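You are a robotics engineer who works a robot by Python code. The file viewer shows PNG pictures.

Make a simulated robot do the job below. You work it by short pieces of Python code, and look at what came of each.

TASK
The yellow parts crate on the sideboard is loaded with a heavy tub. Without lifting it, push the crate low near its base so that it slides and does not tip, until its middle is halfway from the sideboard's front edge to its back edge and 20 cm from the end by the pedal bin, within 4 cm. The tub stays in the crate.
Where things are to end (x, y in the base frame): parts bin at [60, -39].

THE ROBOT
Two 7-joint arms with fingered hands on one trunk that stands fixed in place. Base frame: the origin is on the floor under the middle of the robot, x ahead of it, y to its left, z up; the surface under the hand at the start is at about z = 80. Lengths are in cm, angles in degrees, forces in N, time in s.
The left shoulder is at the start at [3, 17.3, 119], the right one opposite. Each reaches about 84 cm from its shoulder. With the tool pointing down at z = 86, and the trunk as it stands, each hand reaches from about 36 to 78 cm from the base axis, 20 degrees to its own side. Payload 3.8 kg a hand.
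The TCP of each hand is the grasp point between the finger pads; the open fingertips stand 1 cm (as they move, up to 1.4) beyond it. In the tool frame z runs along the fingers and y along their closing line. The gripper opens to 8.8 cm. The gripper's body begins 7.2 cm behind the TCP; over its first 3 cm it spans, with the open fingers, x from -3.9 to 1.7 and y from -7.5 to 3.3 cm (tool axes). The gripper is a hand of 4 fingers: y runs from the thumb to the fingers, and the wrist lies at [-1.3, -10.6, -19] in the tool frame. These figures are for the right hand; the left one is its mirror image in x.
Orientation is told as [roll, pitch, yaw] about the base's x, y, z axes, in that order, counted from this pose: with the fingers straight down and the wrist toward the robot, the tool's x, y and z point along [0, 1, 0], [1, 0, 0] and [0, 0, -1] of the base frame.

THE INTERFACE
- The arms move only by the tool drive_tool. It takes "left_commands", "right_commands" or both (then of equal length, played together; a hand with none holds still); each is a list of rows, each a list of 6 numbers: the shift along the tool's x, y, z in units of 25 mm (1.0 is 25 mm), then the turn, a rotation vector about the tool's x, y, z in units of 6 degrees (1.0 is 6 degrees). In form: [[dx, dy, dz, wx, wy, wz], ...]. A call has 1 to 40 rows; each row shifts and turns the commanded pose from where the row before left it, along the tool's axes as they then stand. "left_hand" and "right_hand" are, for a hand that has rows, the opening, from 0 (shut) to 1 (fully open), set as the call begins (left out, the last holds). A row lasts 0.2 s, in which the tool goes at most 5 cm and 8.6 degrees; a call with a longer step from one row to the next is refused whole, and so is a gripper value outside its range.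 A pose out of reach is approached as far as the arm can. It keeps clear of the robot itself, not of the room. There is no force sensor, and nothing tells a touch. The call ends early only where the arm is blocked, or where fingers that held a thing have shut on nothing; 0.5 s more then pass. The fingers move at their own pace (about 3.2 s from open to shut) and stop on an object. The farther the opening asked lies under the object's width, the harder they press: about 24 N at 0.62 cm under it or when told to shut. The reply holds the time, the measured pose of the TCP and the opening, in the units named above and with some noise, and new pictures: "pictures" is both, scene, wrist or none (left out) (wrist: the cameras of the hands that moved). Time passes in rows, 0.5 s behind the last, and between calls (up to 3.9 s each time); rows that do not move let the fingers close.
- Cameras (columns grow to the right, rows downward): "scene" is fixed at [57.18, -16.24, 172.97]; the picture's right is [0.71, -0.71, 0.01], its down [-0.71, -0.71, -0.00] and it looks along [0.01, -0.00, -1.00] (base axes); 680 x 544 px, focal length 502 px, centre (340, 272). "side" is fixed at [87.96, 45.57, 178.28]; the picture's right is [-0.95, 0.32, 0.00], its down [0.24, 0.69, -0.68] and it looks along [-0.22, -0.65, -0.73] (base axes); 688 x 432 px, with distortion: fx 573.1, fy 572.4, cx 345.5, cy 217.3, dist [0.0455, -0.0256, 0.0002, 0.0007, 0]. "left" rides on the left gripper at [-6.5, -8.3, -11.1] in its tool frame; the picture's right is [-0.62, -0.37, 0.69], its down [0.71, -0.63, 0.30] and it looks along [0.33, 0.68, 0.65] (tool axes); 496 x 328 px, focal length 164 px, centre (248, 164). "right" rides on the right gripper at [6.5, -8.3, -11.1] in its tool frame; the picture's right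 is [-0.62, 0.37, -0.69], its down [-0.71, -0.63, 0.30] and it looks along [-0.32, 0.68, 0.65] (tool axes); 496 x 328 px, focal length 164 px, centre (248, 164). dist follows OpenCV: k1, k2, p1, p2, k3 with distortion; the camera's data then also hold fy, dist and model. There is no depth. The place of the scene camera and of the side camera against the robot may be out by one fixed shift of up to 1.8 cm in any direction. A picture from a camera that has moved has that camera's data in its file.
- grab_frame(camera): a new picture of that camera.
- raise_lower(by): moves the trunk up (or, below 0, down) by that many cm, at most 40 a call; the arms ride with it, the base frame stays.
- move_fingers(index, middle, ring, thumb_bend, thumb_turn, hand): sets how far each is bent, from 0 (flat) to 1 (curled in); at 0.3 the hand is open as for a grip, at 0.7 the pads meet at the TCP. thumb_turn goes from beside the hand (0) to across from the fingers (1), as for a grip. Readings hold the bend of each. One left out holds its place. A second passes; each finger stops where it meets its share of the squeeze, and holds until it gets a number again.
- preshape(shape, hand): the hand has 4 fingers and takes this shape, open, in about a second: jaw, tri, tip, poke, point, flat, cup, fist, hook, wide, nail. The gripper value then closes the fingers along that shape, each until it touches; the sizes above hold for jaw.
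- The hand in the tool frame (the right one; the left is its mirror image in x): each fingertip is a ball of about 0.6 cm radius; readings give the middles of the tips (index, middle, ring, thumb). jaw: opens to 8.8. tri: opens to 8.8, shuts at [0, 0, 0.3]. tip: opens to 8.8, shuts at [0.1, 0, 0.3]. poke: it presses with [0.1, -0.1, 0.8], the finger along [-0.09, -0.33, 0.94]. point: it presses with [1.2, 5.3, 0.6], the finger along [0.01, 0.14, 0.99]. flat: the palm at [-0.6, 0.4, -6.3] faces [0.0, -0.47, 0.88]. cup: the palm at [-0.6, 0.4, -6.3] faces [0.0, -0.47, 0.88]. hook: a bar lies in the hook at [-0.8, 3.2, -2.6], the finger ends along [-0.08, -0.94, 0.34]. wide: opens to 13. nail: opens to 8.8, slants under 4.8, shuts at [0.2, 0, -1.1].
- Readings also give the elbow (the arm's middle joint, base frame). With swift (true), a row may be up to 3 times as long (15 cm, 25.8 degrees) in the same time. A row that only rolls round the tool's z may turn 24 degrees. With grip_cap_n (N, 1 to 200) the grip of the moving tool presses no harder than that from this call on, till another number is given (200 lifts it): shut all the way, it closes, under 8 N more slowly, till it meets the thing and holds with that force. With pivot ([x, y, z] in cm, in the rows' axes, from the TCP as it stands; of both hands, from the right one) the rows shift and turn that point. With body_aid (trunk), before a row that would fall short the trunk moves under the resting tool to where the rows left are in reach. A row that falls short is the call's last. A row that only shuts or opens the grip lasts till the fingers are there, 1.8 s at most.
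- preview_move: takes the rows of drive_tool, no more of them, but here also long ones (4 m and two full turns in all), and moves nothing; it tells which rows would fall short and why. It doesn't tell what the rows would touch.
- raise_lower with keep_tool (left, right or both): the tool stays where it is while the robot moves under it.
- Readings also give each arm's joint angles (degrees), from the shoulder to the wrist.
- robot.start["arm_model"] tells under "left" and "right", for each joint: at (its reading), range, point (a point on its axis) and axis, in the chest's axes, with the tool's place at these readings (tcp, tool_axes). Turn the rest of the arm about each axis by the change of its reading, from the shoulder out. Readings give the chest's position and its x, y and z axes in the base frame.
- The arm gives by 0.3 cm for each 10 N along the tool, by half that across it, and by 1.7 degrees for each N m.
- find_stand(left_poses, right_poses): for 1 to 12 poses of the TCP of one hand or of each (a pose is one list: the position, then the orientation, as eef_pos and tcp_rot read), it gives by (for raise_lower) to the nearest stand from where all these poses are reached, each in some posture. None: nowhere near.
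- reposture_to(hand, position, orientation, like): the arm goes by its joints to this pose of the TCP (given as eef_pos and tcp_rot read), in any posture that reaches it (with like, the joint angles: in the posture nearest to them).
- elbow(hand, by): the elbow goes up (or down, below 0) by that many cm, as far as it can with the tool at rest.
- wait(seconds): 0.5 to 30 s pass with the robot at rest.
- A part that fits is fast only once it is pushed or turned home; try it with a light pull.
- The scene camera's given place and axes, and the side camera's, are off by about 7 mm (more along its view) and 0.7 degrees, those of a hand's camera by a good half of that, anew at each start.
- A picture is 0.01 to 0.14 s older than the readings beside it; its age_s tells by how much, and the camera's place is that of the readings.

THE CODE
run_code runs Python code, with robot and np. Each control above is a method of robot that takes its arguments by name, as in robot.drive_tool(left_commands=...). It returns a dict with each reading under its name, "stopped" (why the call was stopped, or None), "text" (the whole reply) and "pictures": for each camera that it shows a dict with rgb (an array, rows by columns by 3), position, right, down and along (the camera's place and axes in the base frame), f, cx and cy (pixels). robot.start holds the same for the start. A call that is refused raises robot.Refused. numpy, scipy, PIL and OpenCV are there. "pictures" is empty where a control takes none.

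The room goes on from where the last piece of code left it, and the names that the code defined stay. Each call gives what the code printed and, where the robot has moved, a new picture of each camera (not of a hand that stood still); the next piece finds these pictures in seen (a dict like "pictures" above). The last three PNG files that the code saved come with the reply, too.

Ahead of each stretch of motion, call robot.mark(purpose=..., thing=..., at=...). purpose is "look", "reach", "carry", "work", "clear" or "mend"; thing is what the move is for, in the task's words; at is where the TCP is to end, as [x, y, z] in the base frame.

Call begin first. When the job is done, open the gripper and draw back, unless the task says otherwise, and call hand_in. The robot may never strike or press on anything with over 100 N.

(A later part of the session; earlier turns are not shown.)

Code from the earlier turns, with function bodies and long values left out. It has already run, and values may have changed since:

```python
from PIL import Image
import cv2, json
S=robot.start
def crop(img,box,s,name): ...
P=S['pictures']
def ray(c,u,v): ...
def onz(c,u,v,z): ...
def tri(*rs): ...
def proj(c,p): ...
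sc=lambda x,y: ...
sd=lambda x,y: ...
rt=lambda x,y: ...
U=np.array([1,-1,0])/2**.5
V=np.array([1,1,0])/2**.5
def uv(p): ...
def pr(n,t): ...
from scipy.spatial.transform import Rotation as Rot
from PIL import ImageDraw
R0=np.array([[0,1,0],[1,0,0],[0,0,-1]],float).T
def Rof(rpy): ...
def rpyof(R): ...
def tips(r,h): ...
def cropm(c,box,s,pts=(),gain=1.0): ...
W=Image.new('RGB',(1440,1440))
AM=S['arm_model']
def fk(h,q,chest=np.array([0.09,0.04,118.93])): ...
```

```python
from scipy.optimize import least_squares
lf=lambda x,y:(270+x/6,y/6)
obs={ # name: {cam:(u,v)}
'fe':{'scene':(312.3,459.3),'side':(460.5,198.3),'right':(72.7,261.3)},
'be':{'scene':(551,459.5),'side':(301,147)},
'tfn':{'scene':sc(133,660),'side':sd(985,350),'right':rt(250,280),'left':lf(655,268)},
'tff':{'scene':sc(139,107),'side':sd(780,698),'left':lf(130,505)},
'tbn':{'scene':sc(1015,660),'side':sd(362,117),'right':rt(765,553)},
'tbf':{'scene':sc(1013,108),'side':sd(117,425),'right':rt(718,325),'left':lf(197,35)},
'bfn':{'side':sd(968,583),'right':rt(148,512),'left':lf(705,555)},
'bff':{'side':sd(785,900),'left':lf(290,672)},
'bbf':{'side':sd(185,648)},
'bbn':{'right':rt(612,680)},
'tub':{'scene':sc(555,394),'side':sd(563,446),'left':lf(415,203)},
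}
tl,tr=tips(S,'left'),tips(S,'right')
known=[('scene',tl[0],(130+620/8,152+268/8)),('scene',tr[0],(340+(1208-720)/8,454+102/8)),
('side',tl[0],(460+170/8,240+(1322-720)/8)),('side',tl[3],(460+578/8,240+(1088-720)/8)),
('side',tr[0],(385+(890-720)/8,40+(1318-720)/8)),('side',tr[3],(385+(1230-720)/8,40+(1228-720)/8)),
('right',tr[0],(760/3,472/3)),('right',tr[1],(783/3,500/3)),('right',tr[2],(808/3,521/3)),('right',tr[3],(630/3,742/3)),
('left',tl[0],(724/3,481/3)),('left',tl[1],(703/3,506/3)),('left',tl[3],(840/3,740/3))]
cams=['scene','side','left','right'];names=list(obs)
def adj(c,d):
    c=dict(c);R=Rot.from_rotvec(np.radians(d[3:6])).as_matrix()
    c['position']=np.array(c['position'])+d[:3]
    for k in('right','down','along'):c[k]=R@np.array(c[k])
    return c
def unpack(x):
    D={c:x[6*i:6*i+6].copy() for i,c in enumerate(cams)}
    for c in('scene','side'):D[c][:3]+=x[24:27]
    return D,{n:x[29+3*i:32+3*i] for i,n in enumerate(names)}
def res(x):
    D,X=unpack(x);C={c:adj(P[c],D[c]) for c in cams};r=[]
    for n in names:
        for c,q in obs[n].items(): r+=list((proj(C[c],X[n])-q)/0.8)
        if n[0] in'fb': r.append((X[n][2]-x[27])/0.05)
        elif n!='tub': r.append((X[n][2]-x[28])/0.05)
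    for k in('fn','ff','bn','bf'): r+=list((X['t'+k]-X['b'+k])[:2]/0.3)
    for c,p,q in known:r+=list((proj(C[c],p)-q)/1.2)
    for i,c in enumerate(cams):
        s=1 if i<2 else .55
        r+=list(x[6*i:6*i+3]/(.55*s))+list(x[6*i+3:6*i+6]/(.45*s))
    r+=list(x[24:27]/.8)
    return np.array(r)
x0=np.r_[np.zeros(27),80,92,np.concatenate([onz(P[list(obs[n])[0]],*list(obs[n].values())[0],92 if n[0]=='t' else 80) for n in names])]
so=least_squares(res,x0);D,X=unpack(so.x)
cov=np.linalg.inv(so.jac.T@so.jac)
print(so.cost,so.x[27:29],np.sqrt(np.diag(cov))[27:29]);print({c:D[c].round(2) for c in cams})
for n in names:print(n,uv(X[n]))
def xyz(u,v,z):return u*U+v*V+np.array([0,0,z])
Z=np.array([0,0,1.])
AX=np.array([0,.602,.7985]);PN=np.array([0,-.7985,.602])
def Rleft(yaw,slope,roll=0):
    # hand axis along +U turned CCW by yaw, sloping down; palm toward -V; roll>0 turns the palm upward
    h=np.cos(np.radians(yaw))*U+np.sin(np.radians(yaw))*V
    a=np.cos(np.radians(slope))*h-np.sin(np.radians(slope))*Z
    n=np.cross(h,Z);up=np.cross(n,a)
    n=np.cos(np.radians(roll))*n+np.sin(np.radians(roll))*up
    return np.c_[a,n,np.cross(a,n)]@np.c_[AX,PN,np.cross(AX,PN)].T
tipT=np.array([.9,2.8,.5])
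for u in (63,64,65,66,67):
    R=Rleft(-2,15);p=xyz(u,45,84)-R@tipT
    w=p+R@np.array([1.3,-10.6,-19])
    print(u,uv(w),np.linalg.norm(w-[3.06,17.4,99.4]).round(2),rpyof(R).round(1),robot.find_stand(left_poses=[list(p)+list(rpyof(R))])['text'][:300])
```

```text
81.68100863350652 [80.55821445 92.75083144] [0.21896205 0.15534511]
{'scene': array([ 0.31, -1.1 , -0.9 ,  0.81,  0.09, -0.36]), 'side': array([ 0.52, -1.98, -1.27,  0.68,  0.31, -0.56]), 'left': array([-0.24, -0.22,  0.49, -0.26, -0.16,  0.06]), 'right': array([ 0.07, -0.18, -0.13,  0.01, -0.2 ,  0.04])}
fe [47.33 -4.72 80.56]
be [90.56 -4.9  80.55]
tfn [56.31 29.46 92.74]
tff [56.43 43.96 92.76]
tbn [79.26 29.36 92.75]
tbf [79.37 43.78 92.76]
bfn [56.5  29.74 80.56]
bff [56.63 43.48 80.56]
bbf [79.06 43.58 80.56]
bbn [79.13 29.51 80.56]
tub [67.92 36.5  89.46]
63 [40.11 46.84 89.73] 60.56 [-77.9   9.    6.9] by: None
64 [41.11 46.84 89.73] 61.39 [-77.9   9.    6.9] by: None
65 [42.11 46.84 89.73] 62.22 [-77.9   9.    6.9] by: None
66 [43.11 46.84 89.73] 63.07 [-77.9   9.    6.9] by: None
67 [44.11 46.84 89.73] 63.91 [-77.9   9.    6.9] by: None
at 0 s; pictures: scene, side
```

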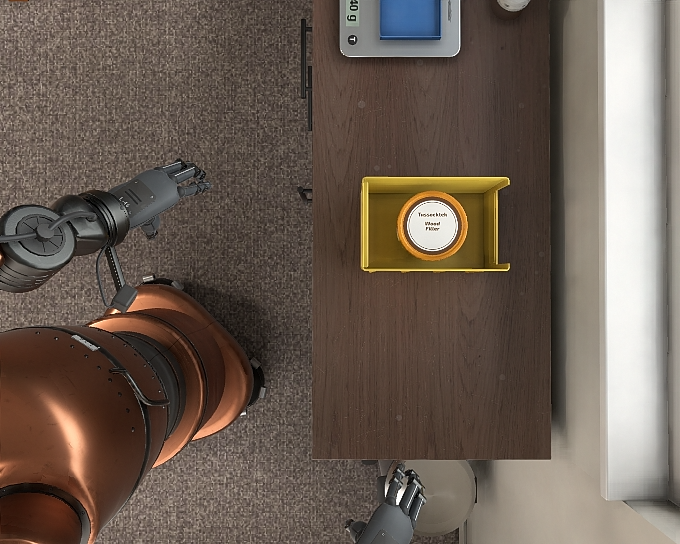

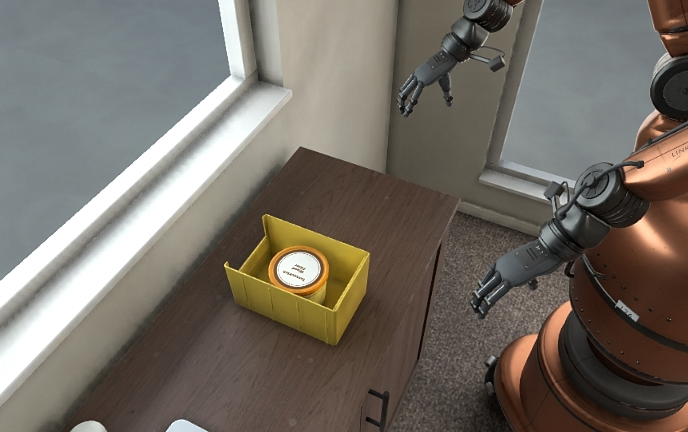

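```python
C={c:adj(P[c],D[c]) for c in cams}
for n in names: print(n,{c:(proj(C[c],X[n])-q).round(1) for c,q in obs[n].items()})
for c,p,q in known: print(c,(proj(C[c],p)-q).round(1))
for u in (54,57,59,60,61,62):
    R=Rleft(-2,15);p=xyz(u,45,84)-R@tipT
    w=p+R@np.array([1.3,-10.6,-19])
    print(u,np.linalg.norm(w-[3.06,17.4,99.4]).round(2),robot.find_stand(left_poses=[list(p)+list(rpyof(R))])['text'][:300])
def rows_from(p0,Ra,poses):
    rows=[]
    for p,R in poses:
        rows.append([float(a) for a in np.r_[Ra.T@(p-p0)/2.5,np.degrees(Rot.from_matrix(Ra.T@R).as_rotvec())/6]]);p0,Ra=p,R
    return rows
def lin(p0,Ra,p1,Rb,n):
    rv=Rot.from_matrix(Ra.T@Rb).as_rotvec()
    return [(p0+(p1-p0)*t,Ra@Rot.from_rotvec(rv*t).as_matrix()) for t in np.arange(1,n+1)/n]
pL,RL=np.array(S['left_eef_pos']),Rof(S['left_tcp_rot'])
for u in (62,63,64,64.5,65,66):
    R=Rleft(-2,15);p=xyz(u,45,84+19.6)-R@tipT
    r=robot.preview_move(left_commands=rows_from(pL,RL,lin(pL,RL,p,R,20)))
    print(u,r['text'])
```

```text
fe {'scene': array([-0. , -0.2]), 'side': array([ 0.9, -0. ]), 'right': array([0.4, 0. ])}
be {'scene': array([-0.4, -0.5]), 'side': array([-0.2, -1.4])}
tfn {'scene': array([ 1.2, -0.2]), 'side': array([1. , 0.7]), 'right': array([-0.2, -0.7]), 'left': array([ 0. , -0.6])}
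tff {'scene': array([0.4, 0.3]), 'side': array([0.6, 0.9]), 'left': array([ 0.5, -0.9])}
tbn {'scene': array([-0.3, -0.5]), 'side': array([0.2, 0.1]), 'right': array([0.5, 0.5])}
tbf {'scene': array([-0.1,  0.3]), 'side': array([ 0.1, -0.1]), 'right': array([ 0.3, -0.6]), 'left': array([0.5, 0.6])}
bfn {'side': array([-0. ,  0.1]), 'right': array([-0.5,  0.3]), 'left': array([ 0.2, -0.1])}
bff {'side': array([0.2, 0.9]), 'left': array([-0.1, -0.4])}
bbf {'side': array([-0.5, -0. ])}
bbn {'right': array([0.3, 0.4])}
tub {'scene': array([0.3, 1.2]), 'side': array([0.2, 0.6]), 'left': array([-1.1, -0.1])}
scene [-2.5 -1.3]
scene [0.3 0.4]
side [-6.2 -9.2]
side [2.2 3.9]
side [-0.4  1.2]
side [0.2 1. ]
right [-0.2  0.7]
right [-0.4  0.2]
right [-0.4  0.7]
right [ 0.2 -0.6]
left [-0.8  1.3]
left [-0.1  0.4]
left [0.5 0.1]
54 53.32 by: -10.0
57 55.68 by: -10.0
59 57.28 by: None
60 58.09 by: None
61 58.91 by: None
62 59.73 by: None
62 every row is in reach
left fingertips at the last pose, as now bent (base frame): [[77.9, -11.8, 104.7], [77.7, -11.7, 103.3], [77.5, -11.1, 102.0], [68.1, -12.8, 105.8]]
63 every row is in reach
left fingertips at the last pose, as now bent (base frame): [[78.6, -12.5, 104.7], [78.4, -12.4, 103.3], [78.1, -11.8, 102.0], [68.8, -13.5, 105.8]]
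64 every row is in reach
left fingertips at the last pose, as now bent (base frame): [[79.3, -13.3, 104.7], [79.2, -13.1, 103.3], [78.9, -12.5, 102.0], [69.5, -14.3, 105.8]]
64.5 every row is in reach
left fingertips at the last pose, as now bent (base frame): [[79.6, -13.6, 104.7], [79.5, -13.4, 103.3], [79.2, -12.9, 102.0], [69.8, -14.6, 105.8]]
65 every row is in reach
left fingertips at the last pose, as now bent (base frame): [[80.0, -14.0, 104.7], [79.8, -13.8, 103.3], [79.5, -13.2, 102.0], [70.2, -14.9, 105.8]]
66 left hand would fall short: row 20 (row 20: the arm is stretched; short by 0.8 cm and 2.0 degrees; the last pose is in reach with the trunk moved by -5.0 cm; with body_aid the robot looks for a place from which the rows are in reach)
left fingertips at the last pose, as now bent (base frame): [[80.7, -14.7, 104.7], [80.6, -14.5, 103.3], [80.3, -13.9, 102.0], [70.9, -15.7, 105.8]]
at 0 s; pictures: scene, side
```

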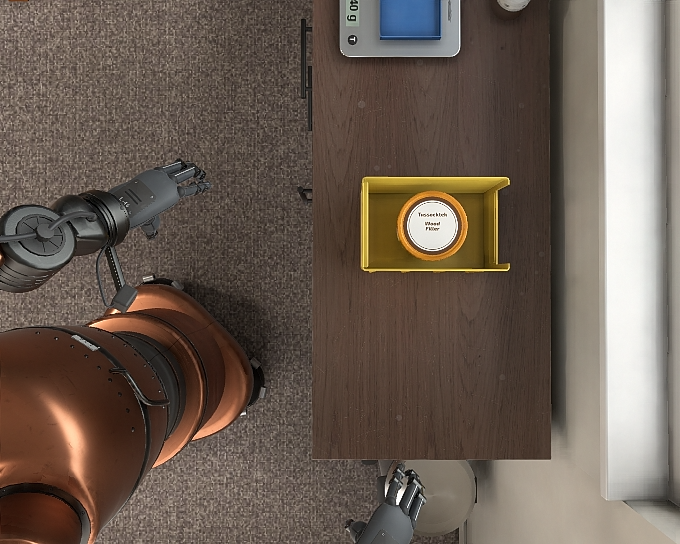

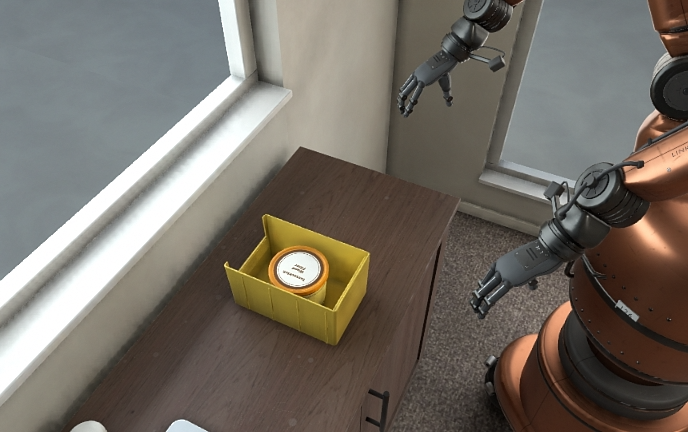

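```python
known[2]=('side',tl[2],known[2][2])
so=least_squares(res,x0);D,X=unpack(so.x);C={c:adj(P[c],D[c]) for c in cams}
print(so.cost,so.x[27:29]);print({c:D[c].round(2) for c in cams})
for n in names:print(n,uv(X[n]))
ZT,ZR=so.x[27:29]
robot.mark(purpose='reach',thing='yellow parts crate',at=[48.5,4.9,85.6])
r=robot.raise_lower(by=-19.4,keep_tool='right');print(r['text'])
r=robot.move_fingers(index=0.52,middle=0.55,ring=0.57,thumb_bend=0.0,thumb_turn=0.0,hand='left');print(r['text'])
```

```text
17.224830681373874 [80.04339819 92.31561148]
{'scene': array([ 0.2 , -0.45, -0.66,  0.43, -0.06, -0.22]), 'side': array([ 0.33, -0.08, -1.02,  0.21,  0.07, -0.3 ]), 'left': array([-0.13, -0.15,  0.29, -0.03, -0.08,  0.16]), 'right': array([ 0.1 , -0.2 , -0.17, -0.1 , -0.05,  0.15])}
fe [47.38 -4.89 80.04]
be [91.21 -5.12 80.04]
tfn [56.31 29.67 92.31]
tff [56.38 44.29 92.32]
tbn [79.54 29.6  92.32]
tbf [79.6  44.19 92.31]
bfn [56.52 29.99 80.05]
bff [56.58 43.88 80.05]
bbf [79.31 44.03 80.04]
bbn [79.41 29.76 80.04]
tub [68.04 36.79 88.93]
clock: 3.5
left_eef_pos: [48.37, 4.58, 85.61]
left_tcp_rot: [0.0, -0.1, 0.2]
left_width: 8.75
left_shape: jaw
left_bend: [0.3, 0.3, 0.3, 0.3, 0.97]
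left_fingertips: [[-0.4, 4.9, 0.16], [0.9, 5.03, 0.28], [2.31, 5.04, -0.01], [-0.01, -5.01, 0.02]]
left_joint angles: [-28.0, 32.0, -10.0, 120.5, -97.4, 23.1, 105.9]
left_elbow: [20.97, 17.65, 126.41]
right_eef_pos: [40.21, -41.11, 106.01]
right_tcp_rot: [0.0, 0.0, 0.1]
right_width: 8.77
right_shape: jaw
right_bend: [0.3, 0.3, 0.3, 0.3, 0.97]
right_fingertips: [[0.49, 4.89, 0.22], [-0.93, 4.95, 0.26], [-2.31, 5.02, 0.08], [-0.03, -4.98, 0.14]]
right_joint angles: [31.0, -5.3, 1.9, 102.0, 4.8, 42.2, -38.2]
right_elbow: [3.28, -28.38, 130.16]
trunk travel left (down, up): [-0.2, 58.8]
chest position: [0.07, -0.12, 99.53]
chest axes: [[1.0, 0.0, -0.0002], [0.0, 1.0, 0.0001], [0.0002, -0.0001, 1.0]]
clock: 4.7
left_eef_pos: [48.37, 4.58, 85.56]
left_tcp_rot: [0.0, -0.1, 0.2]
left_width: 8.92
left_shape: fingers
left_bend: [0.45, 0.55, 0.56, 0.06, 0.64]
left_fingertips: [[-0.5, 3.17, 0.5], [0.86, 2.31, 0.32], [2.28, 2.19, 0.0], [-4.15, -6.46, -1.36]]
left_joint angles: [-28.0, 32.0, -10.0, 120.5, -97.5, 23.1, 105.9]
left_elbow: [20.97, 17.65, 126.41]
right_eef_pos: [40.22, -41.12, 105.96]
right_tcp_rot: [0.0, 0.0, 0.1]
right_width: 8.77
right_shape: jaw
right_bend: [0.3, 0.3, 0.3, 0.3, 0.97]
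right_fingertips: [[0.49, 4.89, 0.22], [-0.93, 4.95, 0.26], [-2.31, 5.02, 0.08], [-0.03, -4.98, 0.14]]
right_joint angles: [31.0, -5.3, 1.9, 102.0, 4.8, 42.1, -38.3]
right_elbow: [3.28, -28.38, 130.16]
trunk travel left (down, up): [-0.2, 58.8]
chest position: [0.07, -0.12, 99.52]
chest axes: [[1.0, 0.0, -0.0002], [0.0, 1.0, 0.0001], [0.0002, -0.0001, 1.0]]
at 5 s; pictures: scene, left, side
```

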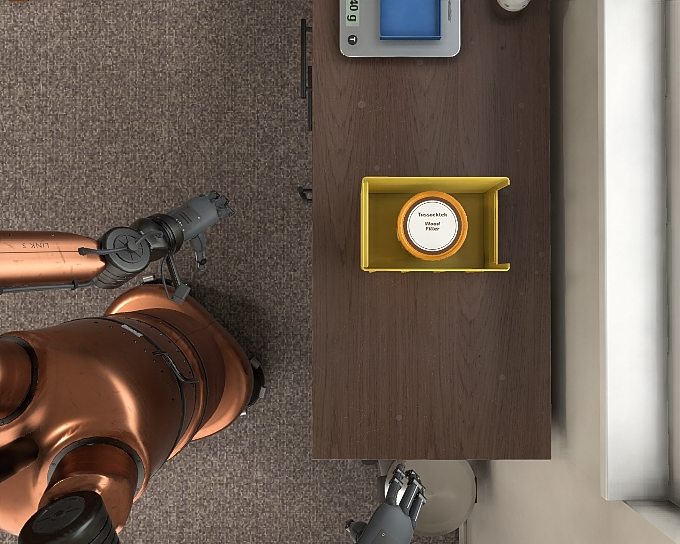

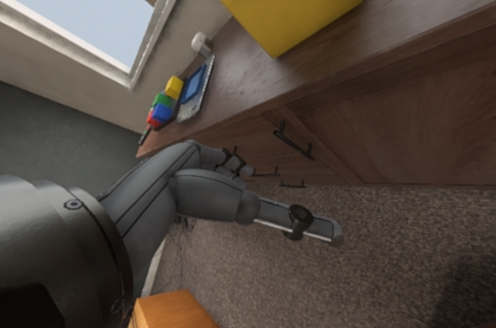

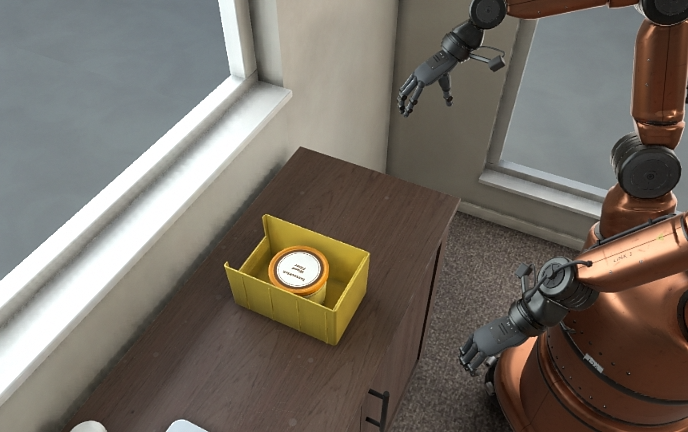

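```python
g=robot.grab_frame(camera='left');print(g['text']);print(g.keys())
pL,RL=np.array(r['left_eef_pos']),Rof(r['left_tcp_rot'])
print(robot.preview_move(left_commands=[[0,0,0,0,0,0]])['text'], tips(r,'left').round(1))
cropm(g['pictures']['left'],(0,0,496,328),3,list(tips(r,'left'))+[X['bff'],X['bfn']],1.3).save('a.png')
cropm(adj(seen['scene'],D['scene']),(100,175,250,310),8,tips(r,'left'),1.5).save('b.png')
```

```text
taken
dict_keys(['stopped', 'text', 'taken', 'pictures'])
every row is in reach
left fingertips at the last pose, as now bent (base frame): [[51.6, 4.3, 85.2], [50.7, 5.7, 85.4], [50.6, 7.1, 85.7], [42.0, 0.6, 87.1]] [[51.5  4.1 85.1]
 [50.7  5.4 85.2]
 [50.6  6.9 85.6]
 [41.9  0.4 86.9]]
at 5 s; pictures: scene, side, a.png, b.png
```

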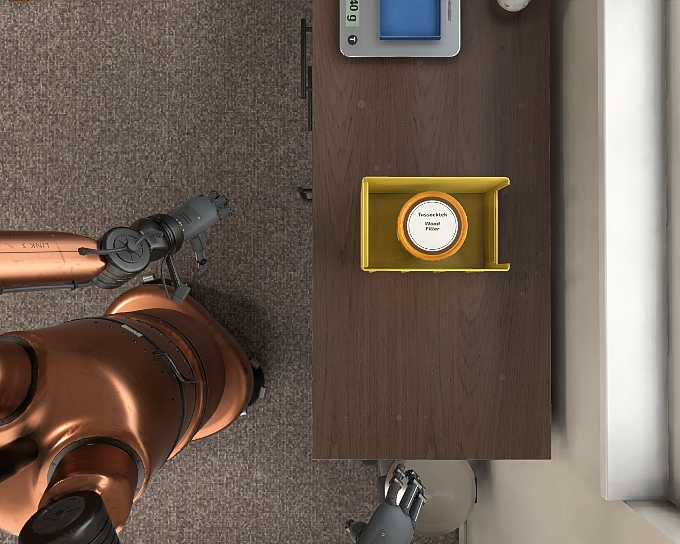

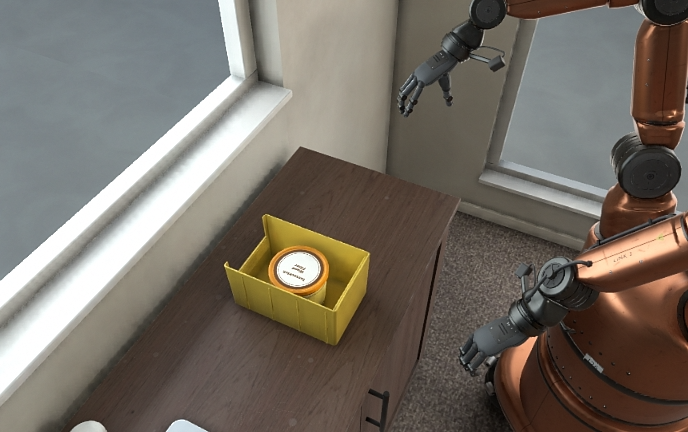

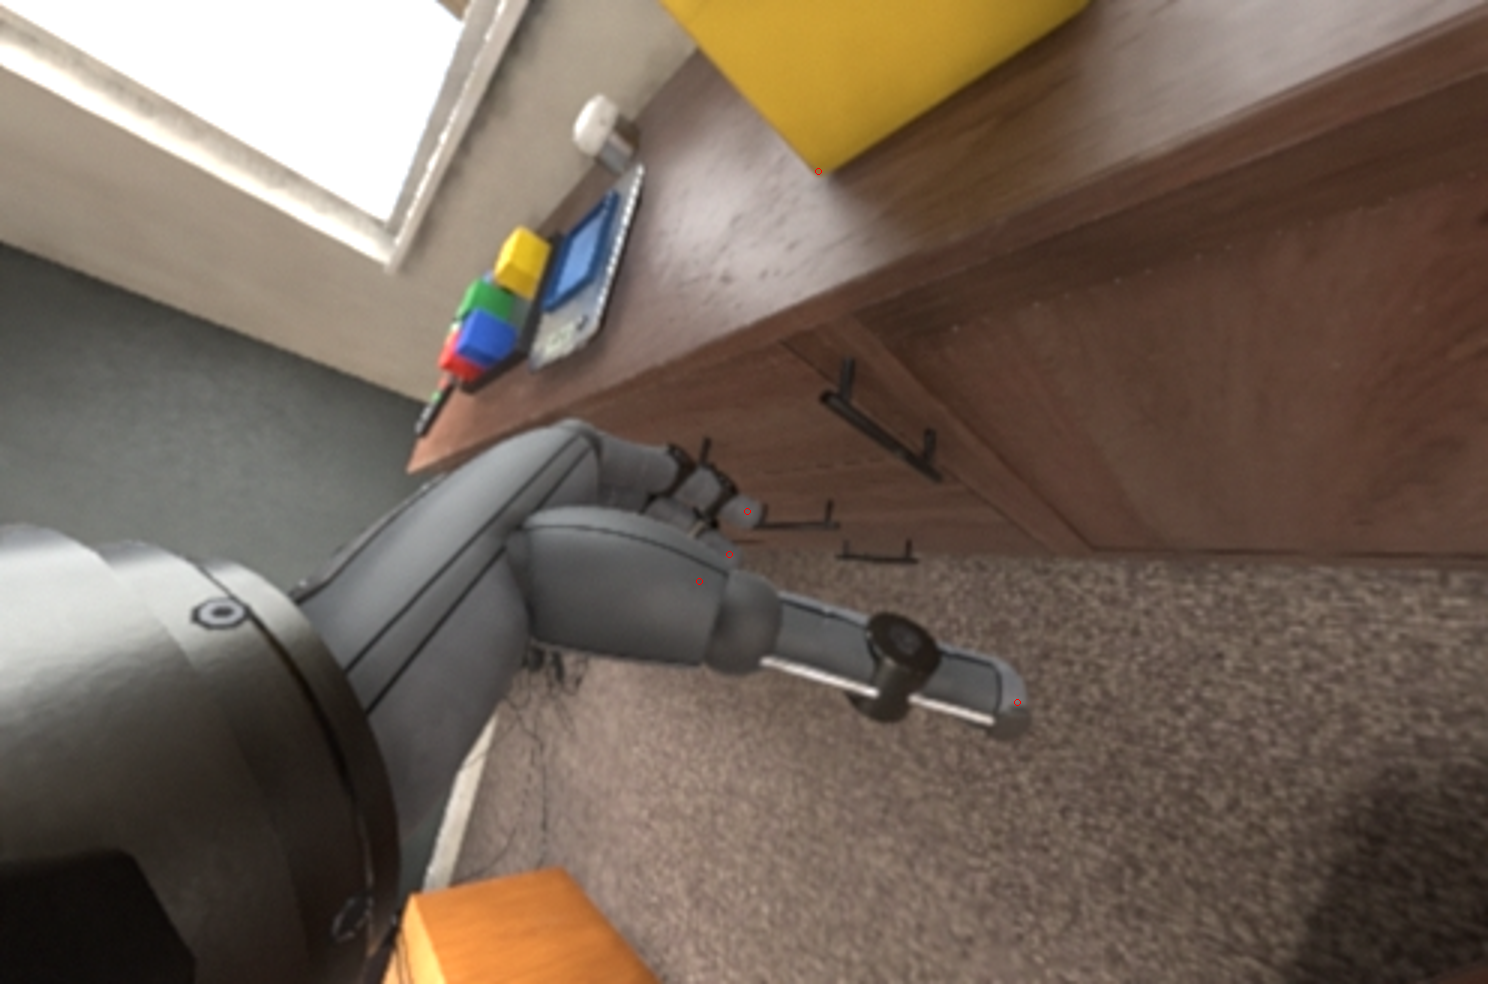

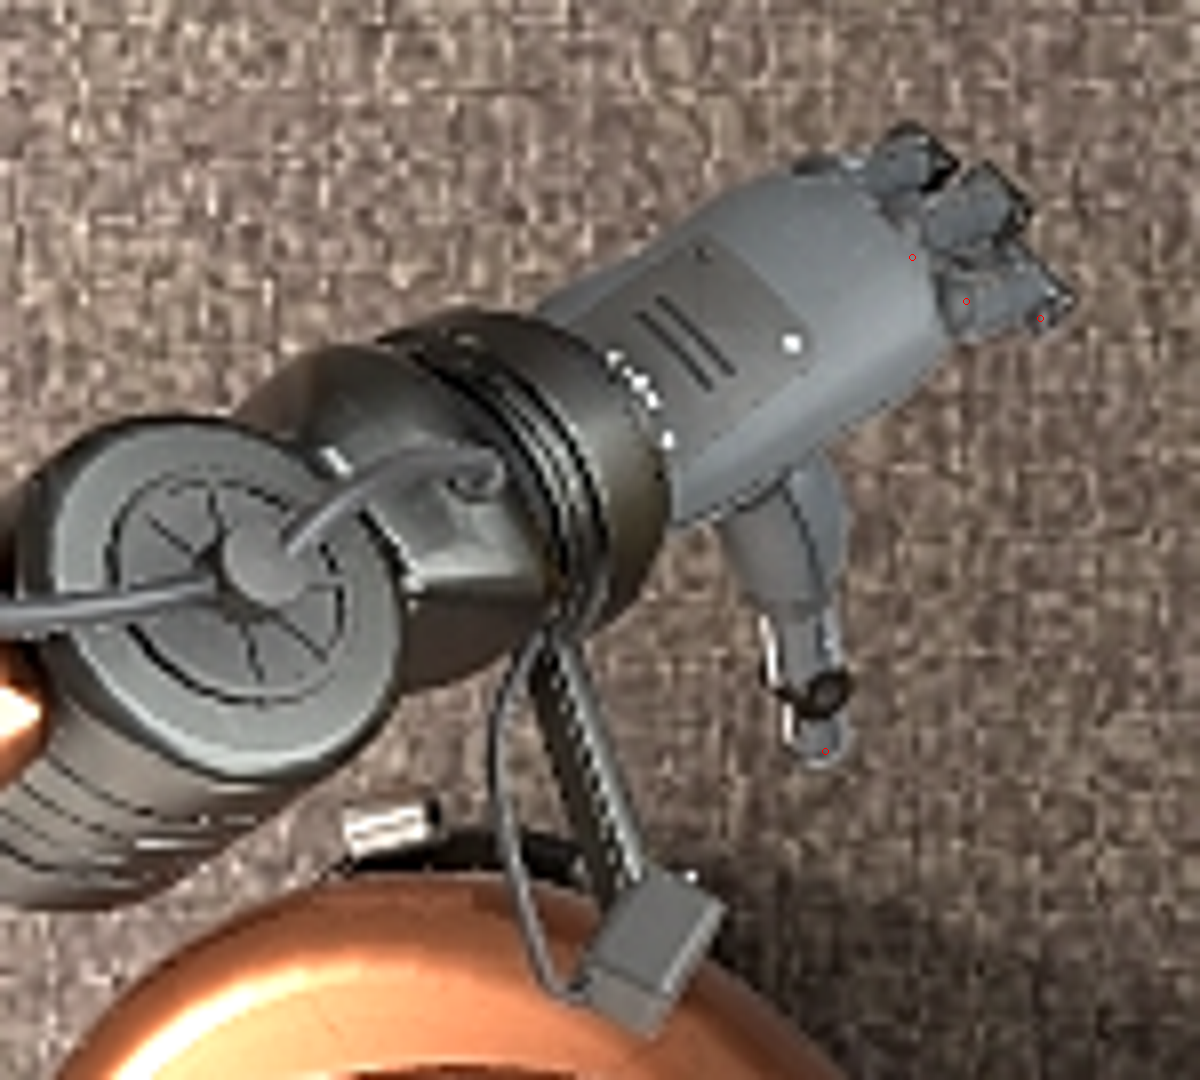

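```python
tipT=np.array([.86,2.31,.32])
def pose(u,v,z,yaw,slope,roll=0):
    R=Rleft(yaw,slope,roll);return xyz(u,v,z)-R@tipT,R
def ease(n):
    t=np.arange(1,n+1)/n;return 0.5*t+0.5*(3*t*t-2*t**3)
p1,R1=pose(56.5,48,85,-3,15)
rv=Rot.from_matrix(RL.T@R1).as_rotvec()
mid=xyz(38,47,88.5)
path=[((1-t)**2*pL+2*t*(1-t)*mid+t*t*p1,RL@Rot.from_rotvec(rv*t).as_matrix()) for t in ease(13)]
rows=rows_from(pL,RL,path)
print(np.abs(np.linalg.norm(np.array(rows)[:,3:],axis=1)).max()*6,np.linalg.norm(np.array(rows)[:,:3],axis=1).max()*2.5)
for p,R in path: print(uv(p+R@tipT),uv(p+R@[-4.15,-6.46,-1.36]),uv(p+R@[1.3,-10.6,-19]))
pv=robot.preview_move(left_commands=rows);print(pv['text'])
if pv['text'].startswith('every'):
    robot.mark(purpose='reach',thing='yellow parts crate',at=[float(a) for a in p1.round(1)])
    r=robot.drive_tool(left_commands=rows);print(r['text']);print(p1,rpyof(R1))
    print([uv(t) for t in tips(r,'left')])
```

```text
7.585281539870591 2.5680158686394887
[32.66 40.55 85.45] [30.04 30.86 87.46] [ 22.47  32.5  104.72]
[33.62 41.62 85.68] [30.99 32.04 88.14] [ 22.42  34.65 104.81]
[34.89 42.8  85.91] [32.2  33.38 88.9 ] [ 22.48  37.07 104.7 ]
[36.46 43.98 86.1 ] [33.66 34.8  89.66] [ 22.7   39.61 104.31]
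[38.32 45.1  86.23] [35.36 36.21 90.38] [ 23.14  42.1  103.57]
[40.45 46.07 86.28] [37.26 37.56 90.99] [ 23.85  44.39 102.46]
[42.81 46.86 86.25] [39.33 38.77 91.47] [ 24.86  46.36 101.  ]
[45.33 47.45 86.14] [41.51 39.81 91.79] [26.15 47.95 99.26]
[47.91 47.84 85.96] [43.73 40.67 91.95] [27.69 49.12 97.35]
[50.45 48.05 85.72] [45.91 41.32 91.97] [29.39 49.89 95.39]
[52.82 48.11 85.46] [47.94 41.79 91.87] [31.13 50.32 93.52]
[54.88 48.08 85.21] [49.71 42.1  91.72] [32.75 50.49 91.87]
[56.5 48.  85. ] [51.09 42.28 91.55] [34.08 50.5  90.58]
every row is in reach
left fingertips at the last pose, as now bent (base frame): [[75.1, -6.3, 86.2], [73.9, -5.9, 85.0], [73.6, -5.3, 83.8], [66.2, -6.1, 91.7]]
clock: 7.9
left_eef_pos: [71.7, -6.02, 86.23]
left_tcp_rot: [-77.6, 9.0, 5.7]
left_width: 11.71
left_shape: fingers
left_bend: [0.52, 0.55, 0.56, 0.0, 0.02]
left_fingertips: [[-0.52, 2.61, 0.31], [0.86, 2.31, 0.32], [2.28, 2.19, 0.0], [-9.08, -3.95, -7.52]]
left_joint angles: [24.3, 92.8, 73.5, 57.1, -52.2, 17.1, 39.8]
left_elbow: [33.82, 26.03, 93.88]
right_eef_pos: [40.21, -41.11, 105.96]
right_tcp_rot: [0.0, 0.0, 0.1]
right_width: 8.77
right_shape: jaw
right_bend: [0.3, 0.3, 0.3, 0.3, 0.97]
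right_fingertips: [[0.49, 4.89, 0.22], [-0.93, 4.95, 0.26], [-2.31, 5.02, 0.08], [-0.03, -4.98, 0.14]]
right_joint angles: [31.0, -5.3, 1.8, 102.0, 4.8, 42.1, -38.3]
right_elbow: [3.34, -28.86, 129.77]
left joints allow a turn about the tool's z of: [40.0, -50.0]
trunk travel left (down, up): [-0.2, 58.8]
chest position: [0.07, -0.11, 99.54]
chest axes: [[1.0, 0.0001, -0.0002], [-0.0001, 1.0, 0.0], [0.0002, 0.0, 1.0]]
[71.75004982 -6.09951782 86.25675379] [-77.92326429   8.96369414   5.93697157]
[array([56.95, 48.23, 86.26]), array([56.41, 48.02, 84.97]), array([55.73, 48.16, 83.69]), array([49.35, 48.11, 97.2 ])]
at 8 s; pictures: scene, left, side
```

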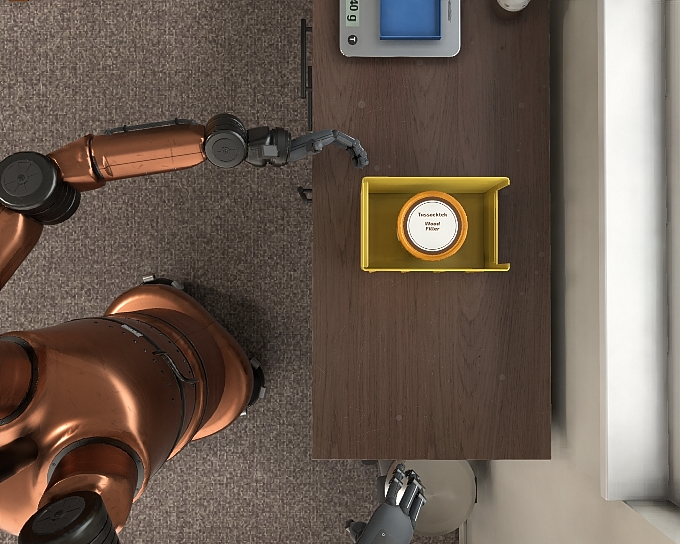

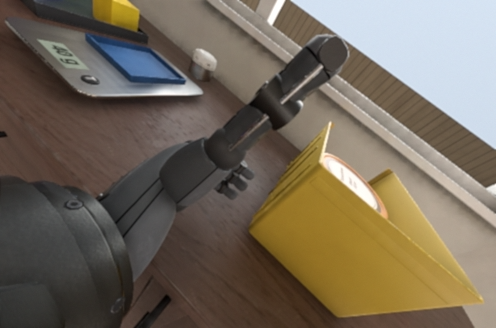

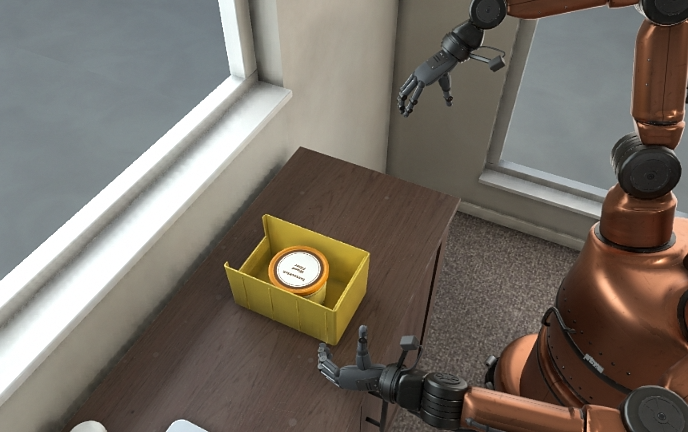

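```python
def gridimg(c,z,u0,u1,v0,v1,s=30,gain=1.6,pts=()):
    us=np.arange(u0,u1,1/s);vs=np.arange(v1,v0,-1/s)
    uu,vv=np.meshgrid(us,vs);Pw=uu[...,None]*U+vv[...,None]*V+z*Z-np.array(c['position'])
    zz=Pw@c['along'];mx=c['cx']+c['f']*(Pw@c['right'])/zz-.5;my=c['cy']+c['f']*(Pw@c['down'])/zz-.5
    a=cv2.remap(c['rgb'],mx.astype('f'),my.astype('f'),cv2.INTER_CUBIC)
    im=Image.fromarray(np.clip(a*gain,0,255).astype(np.uint8));d=ImageDraw.Draw(im,'RGBA')
    for u in range(int(u0),int(u1)+1,2): d.line([(u-u0)*s,0,(u-u0)*s,im.height],fill=(0,255,255,60));d.text(((u-u0)*s+2,2),str(u),fill=(255,255,255))
    for v in range(int(v0),int(v1)+1,2): d.line([0,(v1-v)*s,im.width,(v1-v)*s],fill=(0,255,255,60));d.text((2,(v1-v)*s+2),str(v),fill=(255,255,255))
    for p in pts:
        q=uv(onz(c,*proj(c,p),z));x,y=(q[0]-u0)*s,(v1-q[1])*s;d.ellipse([x-4,y-4,x+4,y+4],outline=(255,0,0))
    return im
cs=adj(seen['scene'],D['scene']);cd=adj(seen['side'],D['side'])
pL,RL=np.array(r['left_eef_pos']),Rof(r['left_tcp_rot'])
axis=[pL+RL@(np.array([1.3,-10.6,-19])+AX*a) for a in (0,5,10,15,20)]
gridimg(cs,87.5,26,66,38,58,35,pts=list(tips(r,'left'))+axis).save('a.png')
cropm(cd,(300,310,480,432),8,list(tips(r,'left'))+axis,1.6).save('b.png')
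cropm(seen['left'],(0,0,496,328),3,list(tips(r,'left'))+[X[k] for k in('bff','bfn','tff','tbf','bbf','tfn')],1.5).save('c.png')
print([uv(a) for a in axis])
```

```text
[array([34.03, 50.61, 90.66]), array([38.84, 50.34, 89.35]), array([43.66, 50.07, 88.03]), array([48.47, 49.79, 86.71]), array([53.29, 49.52, 85.39])]
at 8 s; pictures: a.png, b.png, c.png
```

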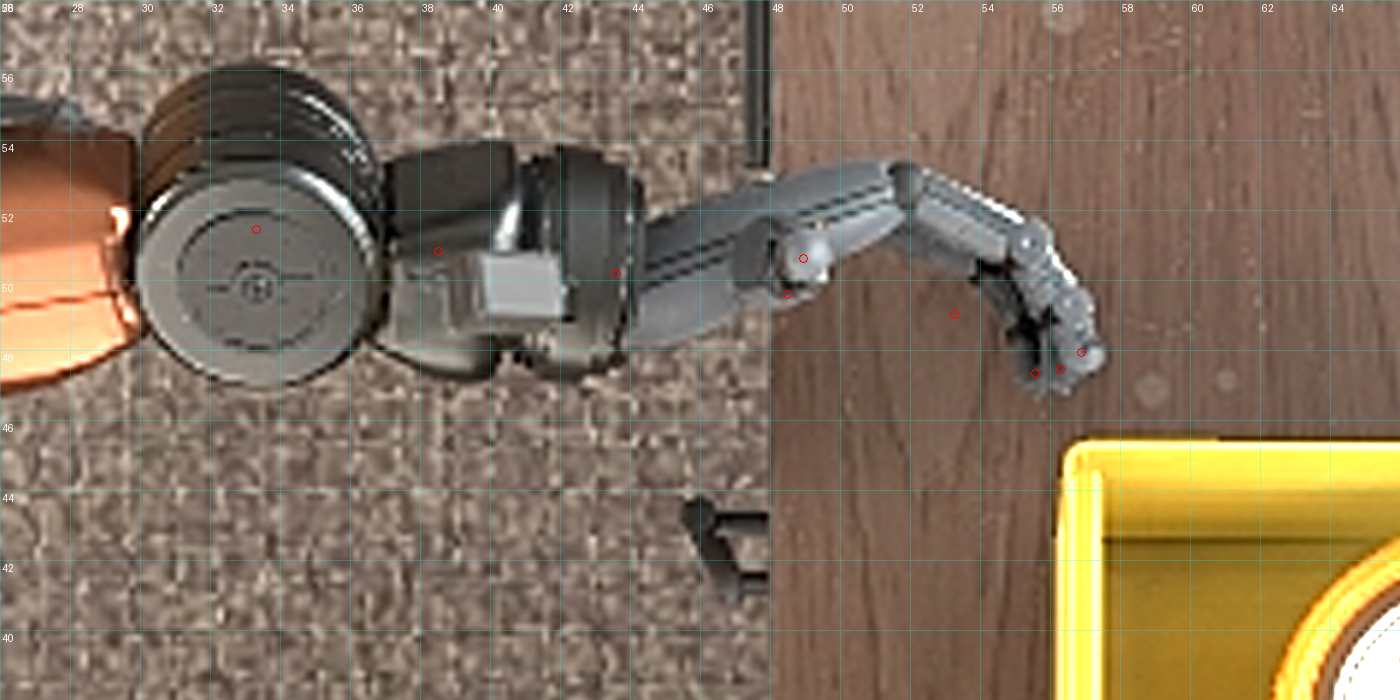

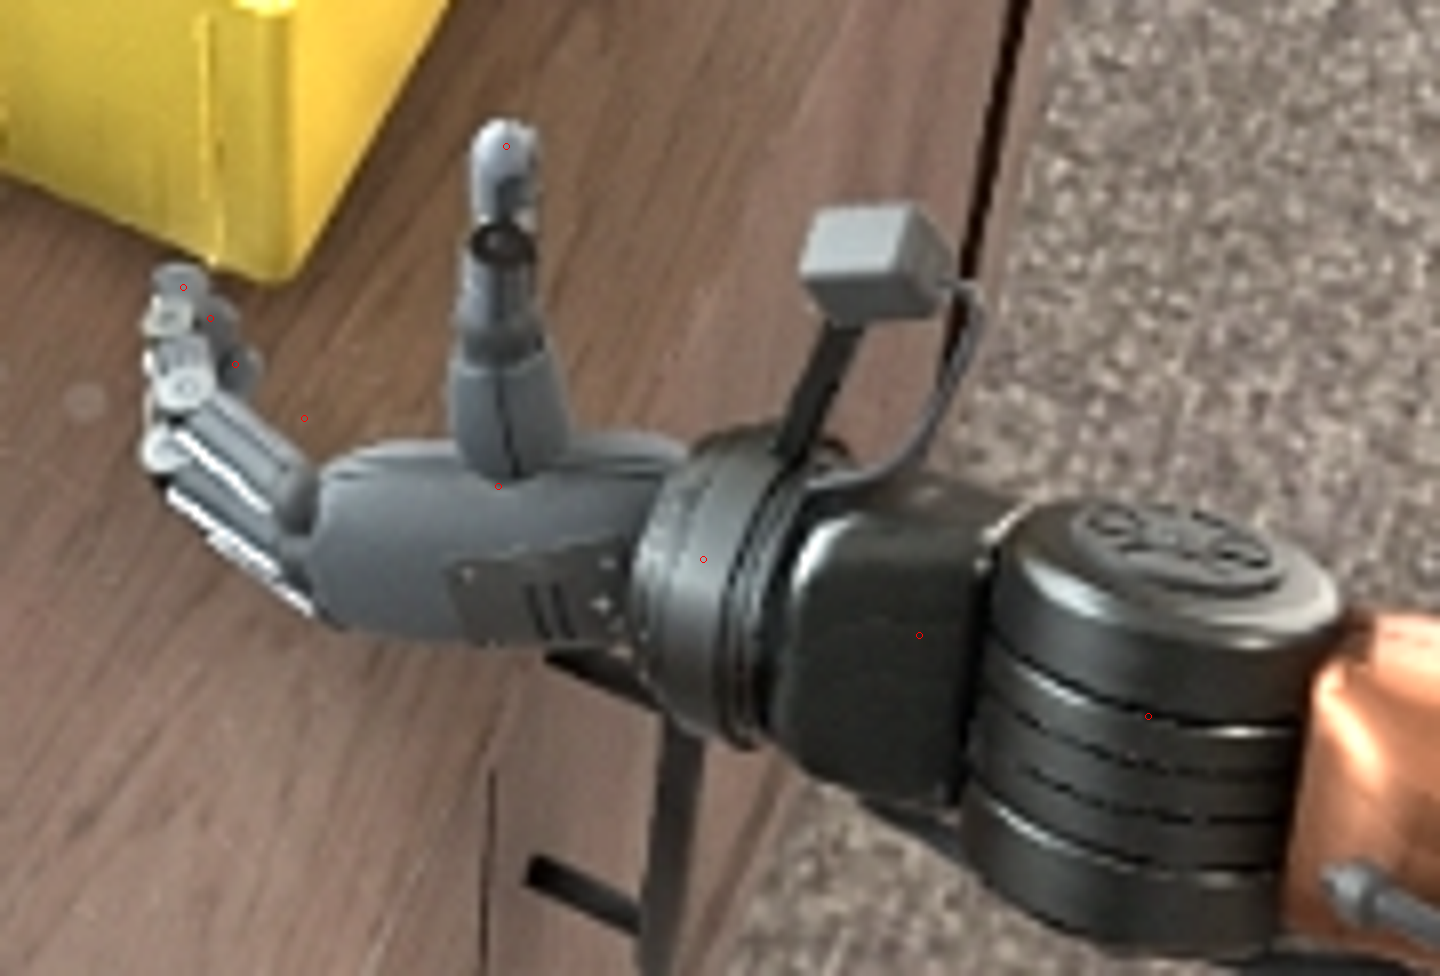

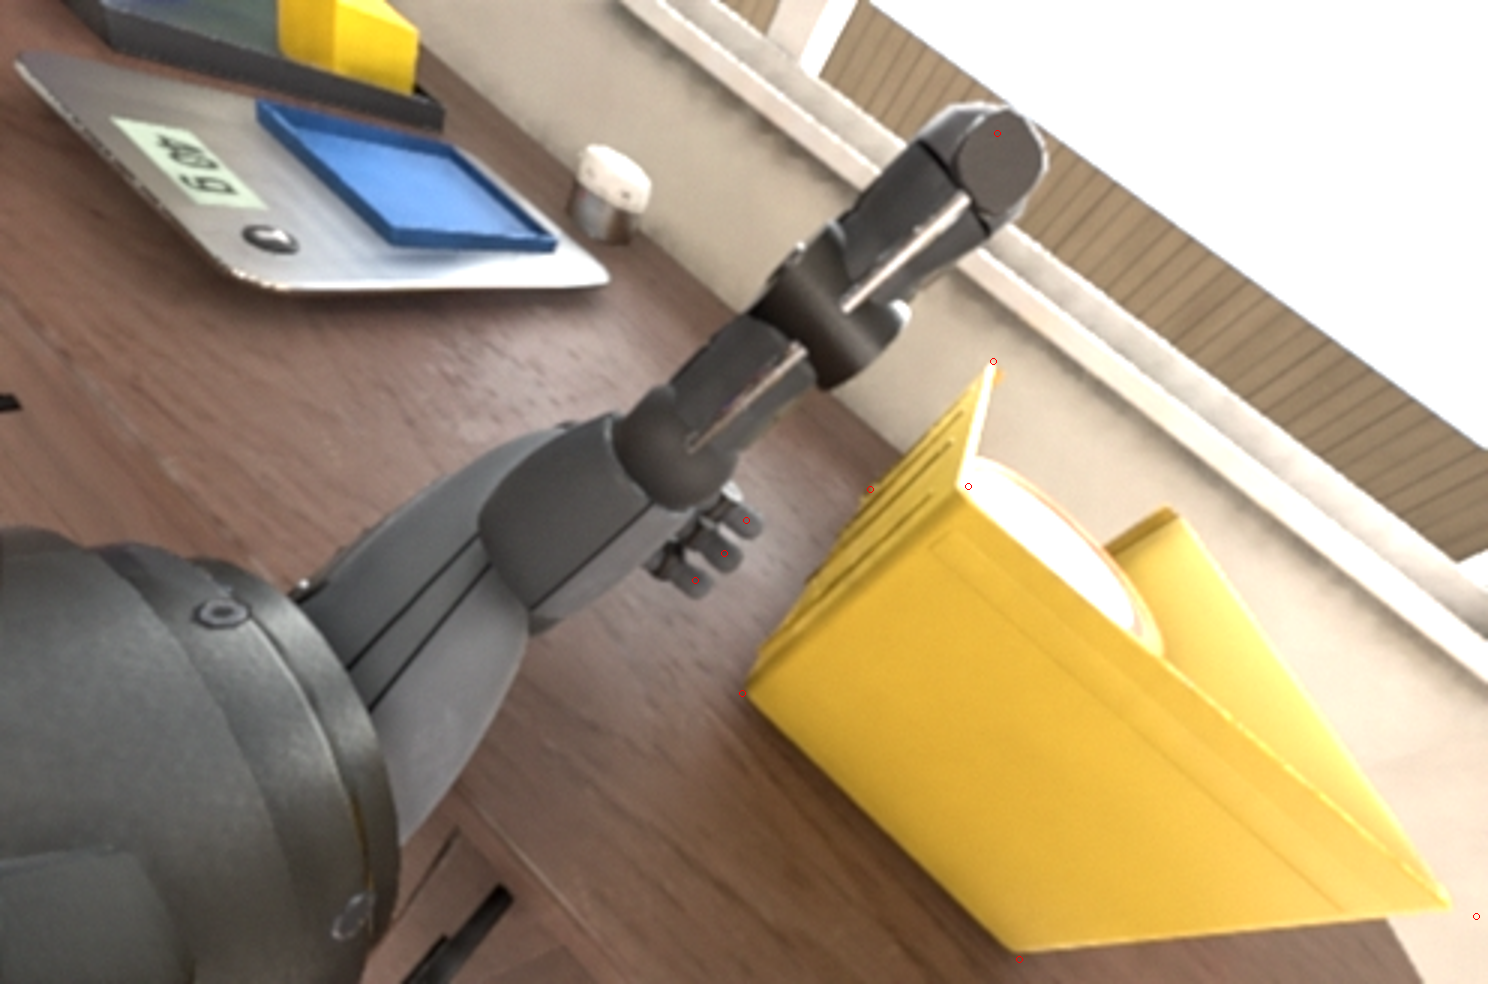

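```python
print('ribs',[uv(onz(C['side'],*sd(*q),80.2)) for q in[(732,890),(571,818),(410,750),(268,685)]])
SH=np.array(r['chest position'])+np.array(AM['left']['point'][1]);WR=np.array([1.3,-10.6,-19])
def reach(p,R):return np.linalg.norm(p+R@WR-SH)
def rot2(a):a=np.radians(a);return np.array([[np.cos(a),-np.sin(a)],[np.sin(a),np.cos(a)]])
def sim(c0,th,d,alpha,L,c=6.5):
    c0=np.array(c0,float);e=np.array([np.sin(np.radians(alpha)),-np.cos(np.radians(alpha))])
    for i in range(int(round(L/.1))):
        rr=rot2(th)@[-d,7.3];v=(c*c*e+rr*(rr@e))/(c*c+rr@rr);w=(rr[0]*v[1]-rr[1]*v[0])/c/c
        c0=c0+v*.1;th+=np.degrees(w*.1)
    return c0,th
for slope in (8,10,12,14,16,20):
    print(slope,[round(reach(*pose(65.6,44.8,83.3,y,slope,10)),2) for y in (0,3,5)])
for c in (4.5,7):
  for a1 in (-10,0,10,18):
    for L1 in (5,8,11):
        c1,t1=sim((67.9,36.85),0,2.6,a1,L1,c)
        dmin=None
        for d in np.arange(3,-6,-.1):
            tp=c1+rot2(t1)@[-d+.3,7.9];rel=np.interp(11.5-d+.3,[9.5,11.4,12.3,12.6,16],[3,-1,-4,-8,-7.5])
            if reach(*pose(*tp,83.3,t1+rel,12,10))<62.1:dmin=d
        f=lambda x:np.r_[sim(c1,t1,dmin,x[0],round(c1[1]-14.9,1),c)[0][0]-69.7]
        s=least_squares(f,[0.],bounds=(-35,35),diff_step=None);c2,t2=sim(c1,t1,dmin,s.x[0],c1[1]-14.9,c)
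        print(c,a1,L1,'->',c1.round(1),round(t1),'d',round(dmin,1),'line',round(t1+np.degrees(np.arctan2(dmin,7.3))),'a2',s.x.round(),c2.round(1),round(t2))
```

```text
ribs [array([58.28, 44.29, 80.2 ]), array([64.19, 44.22, 80.2 ]), array([70.22, 44.26, 80.2 ]), array([75.81, 44.13, 80.2 ])]
8 [np.float64(62.9), np.float64(62.27), np.float64(61.89)]
10 [np.float64(62.81), np.float64(62.19), np.float64(61.81)]
12 [np.float64(62.77), np.float64(62.14), np.float64(61.77)]
14 [np.float64(62.75), np.float64(62.13), np.float64(61.76)]
16 [np.float64(62.77), np.float64(62.16), np.float64(61.79)]
20 [np.float64(62.92), np.float64(62.32), np.float64(61.95)]
4.5 -10 5 -> [69. 33.] 17 d -1.5 line 5 a2 [8.] [69.7 15.1] 3
4.5 -10 8 -> [69.8 31.2] 30 d -4.0 line 1 a2 [3.] [69.7 15. ] 23
4.5 -10 11 -> [70.4 30. ] 45 d -4.9 line 11 a2 [30.] [71.1 18.4] -2
4.5 0 5 -> [69.3 32.5] 12 d -0.5 line 8 a2 [16.] [69.7 16.3] -24
4.5 0 8 -> [70.4 30.3] 21 d -2.3 line 4 a2 [18.] [69.7 17.3] -22
4.5 0 11 -> [71.5 28.5] 33 d -3.5 line 8 a2 [25.] [71.8 17.4] -7
4.5 10 5 -> [69.5 32.2] 6 d 0.6 line 11 a2 [-20.] [69.7 23.5] 88
4.5 10 8 -> [70.6 29.6] 11 d -0.3 line 9 a2 [24.] [71.2 17.5] -34
4.5 10 11 -> [71.9 27.1] 18 d -1.0 line 10 a2 [28.] [72.9 17.1] -20
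4.5 18 5 -> [69.6 32.1] 1 d 1.8 line 15 a2 [-18.] [69.7 24.1] 84
4.5 18 8 -> [70.6 29.3] 2 d 1.4 line 13 a2 [-28.] [69.7 23.2] 75
4.5 18 11 -> [71.7 26.5] 3 d 1.2 line 12 a2 [-35.] [70.5 22.1] 64
7 -10 5 -> [68.5 32.6] 12 d -0.7 line 6 a2 [-9.] [69.7 17. ] 47
7 -10 8 -> [68.9 30.3] 20 d -3.5 line -5 a2 [25.] [69.7 19.5] -27
7 -10 11 -> [69.3 28.3] 30 d -5.3 line -6 a2 [26.] [69.7 18.9] -9
7 0 5 -> [68.9 32.3] 8 d -0.2 line 6 a2 [-12.] [69.7 17.6] 49
7 0 8 -> [69.6 29.7] 14 d -1.5 line 3 a2 [-13.] [69.7 16.2] 41
7 0 11 -> [70.4 27.3] 22 d -3.2 line -2 a2 [-13.] [69.7 15.4] 37
7 10 5 -> [69.3 32.1] 4 d 0.9 line 11 a2 [-16.] [69.7 19.4] 55
7 10 8 -> [70.2 29.4] 7 d -0.0 line 7 a2 [-21.] [69.7 18.2] 49
7 10 11 -> [71.2 26.7] 11 d -0.6 line 6 a2 [-29.] [69.7 18.4] 49
7 18 5 -> [69.5 32.1] 1 d 1.8 line 15 a2 [-17.] [69.7 20.5] 57
7 18 8 -> [70.5 29.3] 1 d 1.5 line 13 a2 [-23.] [69.7 19.8] 50
7 18 11 -> [71.5 26.5] 2 d 1.3 line 12 a2 [-33.] [69.7 19.6] 44
at 8 s; pictures: none, as the robot has not moved
```

```python
from scipy.interpolate import PchipInterpolator
cmd=(p1,R1);state=[56.5,48,85,-3,15,0]
def plan(keys,ts):
    f=PchipInterpolator([0]+list(ts),np.array([state]+list(keys),float));return [f(t) for t in range(1,ts[-1]+1)]
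def go(ks,purpose,dry=False,thing='yellow parts crate'):
    global cmd,state,r
    ps=[pose(*k) for k in ks];rows=rows_from(*cmd,ps)
    pv=robot.preview_move(left_commands=rows);print('reach',max(reach(*p) for p in ps).round(2),pv['text'])
    if dry or not pv['text'].startswith('every'):return False
    robot.mark(purpose=purpose,thing=thing,at=[float(a) for a in ps[-1][0].round(1)])
    r=robot.drive_tool(left_commands=rows);cmd=ps[-1];state=list(ks[-1])
    print('stopped',r['stopped'],'err',(np.array(r['left_eef_pos'])-cmd[0]).round(2),(np.array(r['left_tcp_rot'])-rpyof(cmd[1])).round(1),r['left_bend'],r['left_joint angles'],r['left_elbow'],r['chest position'])
    print([uv(t) for t in tips(r,'left')]);return r['stopped'] is None
ok=go(plan([[62.5,47.0,84.1,1.5,15,6],[65.0,45.5,83.8,3,15,8]],[4,7]),'reach')
if ok and np.linalg.norm(np.array(r['left_eef_pos'])-cmd[0])<.6:
    go(plan([[65.55,44.6,83.8,3,15,8],[65.2,41.5,83.8,4,15,8],[64.8,38.8,83.8,6,15,8]],[2,7,12]),'work')
```

```text
reach 61.91 every row is in reach
left fingertips at the last pose, as now bent (base frame): [[78.8, -13.7, 85.1], [78.1, -13.7, 83.8], [77.6, -13.3, 82.5], [73.7, -8.1, 95.9]]
stopped None err [ 0.04  0.13 -0.13] [-0.1 -0.2 -0.2] [0.52, 0.55, 0.56, 0.0, 0.02] [2.6, 101.9, 80.0, 26.1, -46.5, 16.9, 36.8] [34.58, 12.83, 93.44] [0.08, -0.14, 99.53]
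[array([65.44, 46.08, 84.92]), array([64.95, 45.62, 83.68]), array([64.27, 45.49, 82.39]), array([57.74, 46.36, 95.8 ])]
reach 62.01 every row is in reach
left fingertips at the last pose, as now bent (base frame): [[73.9, -18.2, 85.1], [73.3, -18.3, 83.8], [72.7, -17.9, 82.6], [68.5, -12.9, 95.9]]
stopped None err [0.21 0.31 0.09] [ 0.3  0.  -0.2] [0.52, 0.55, 0.56, 0.0, 0.02] [-3.0, 83.6, 29.6, 54.7, -32.9, -12.7, 74.7] [35.19, 14.28, 101.28] [0.1, -0.11, 99.53]
[array([65.2 , 39.64, 85.13]), array([64.69, 39.03, 83.89]), array([64.05, 38.87, 82.56]), array([57.59, 39.53, 96.06])]
at 13 s; pictures: scene, left, side
```

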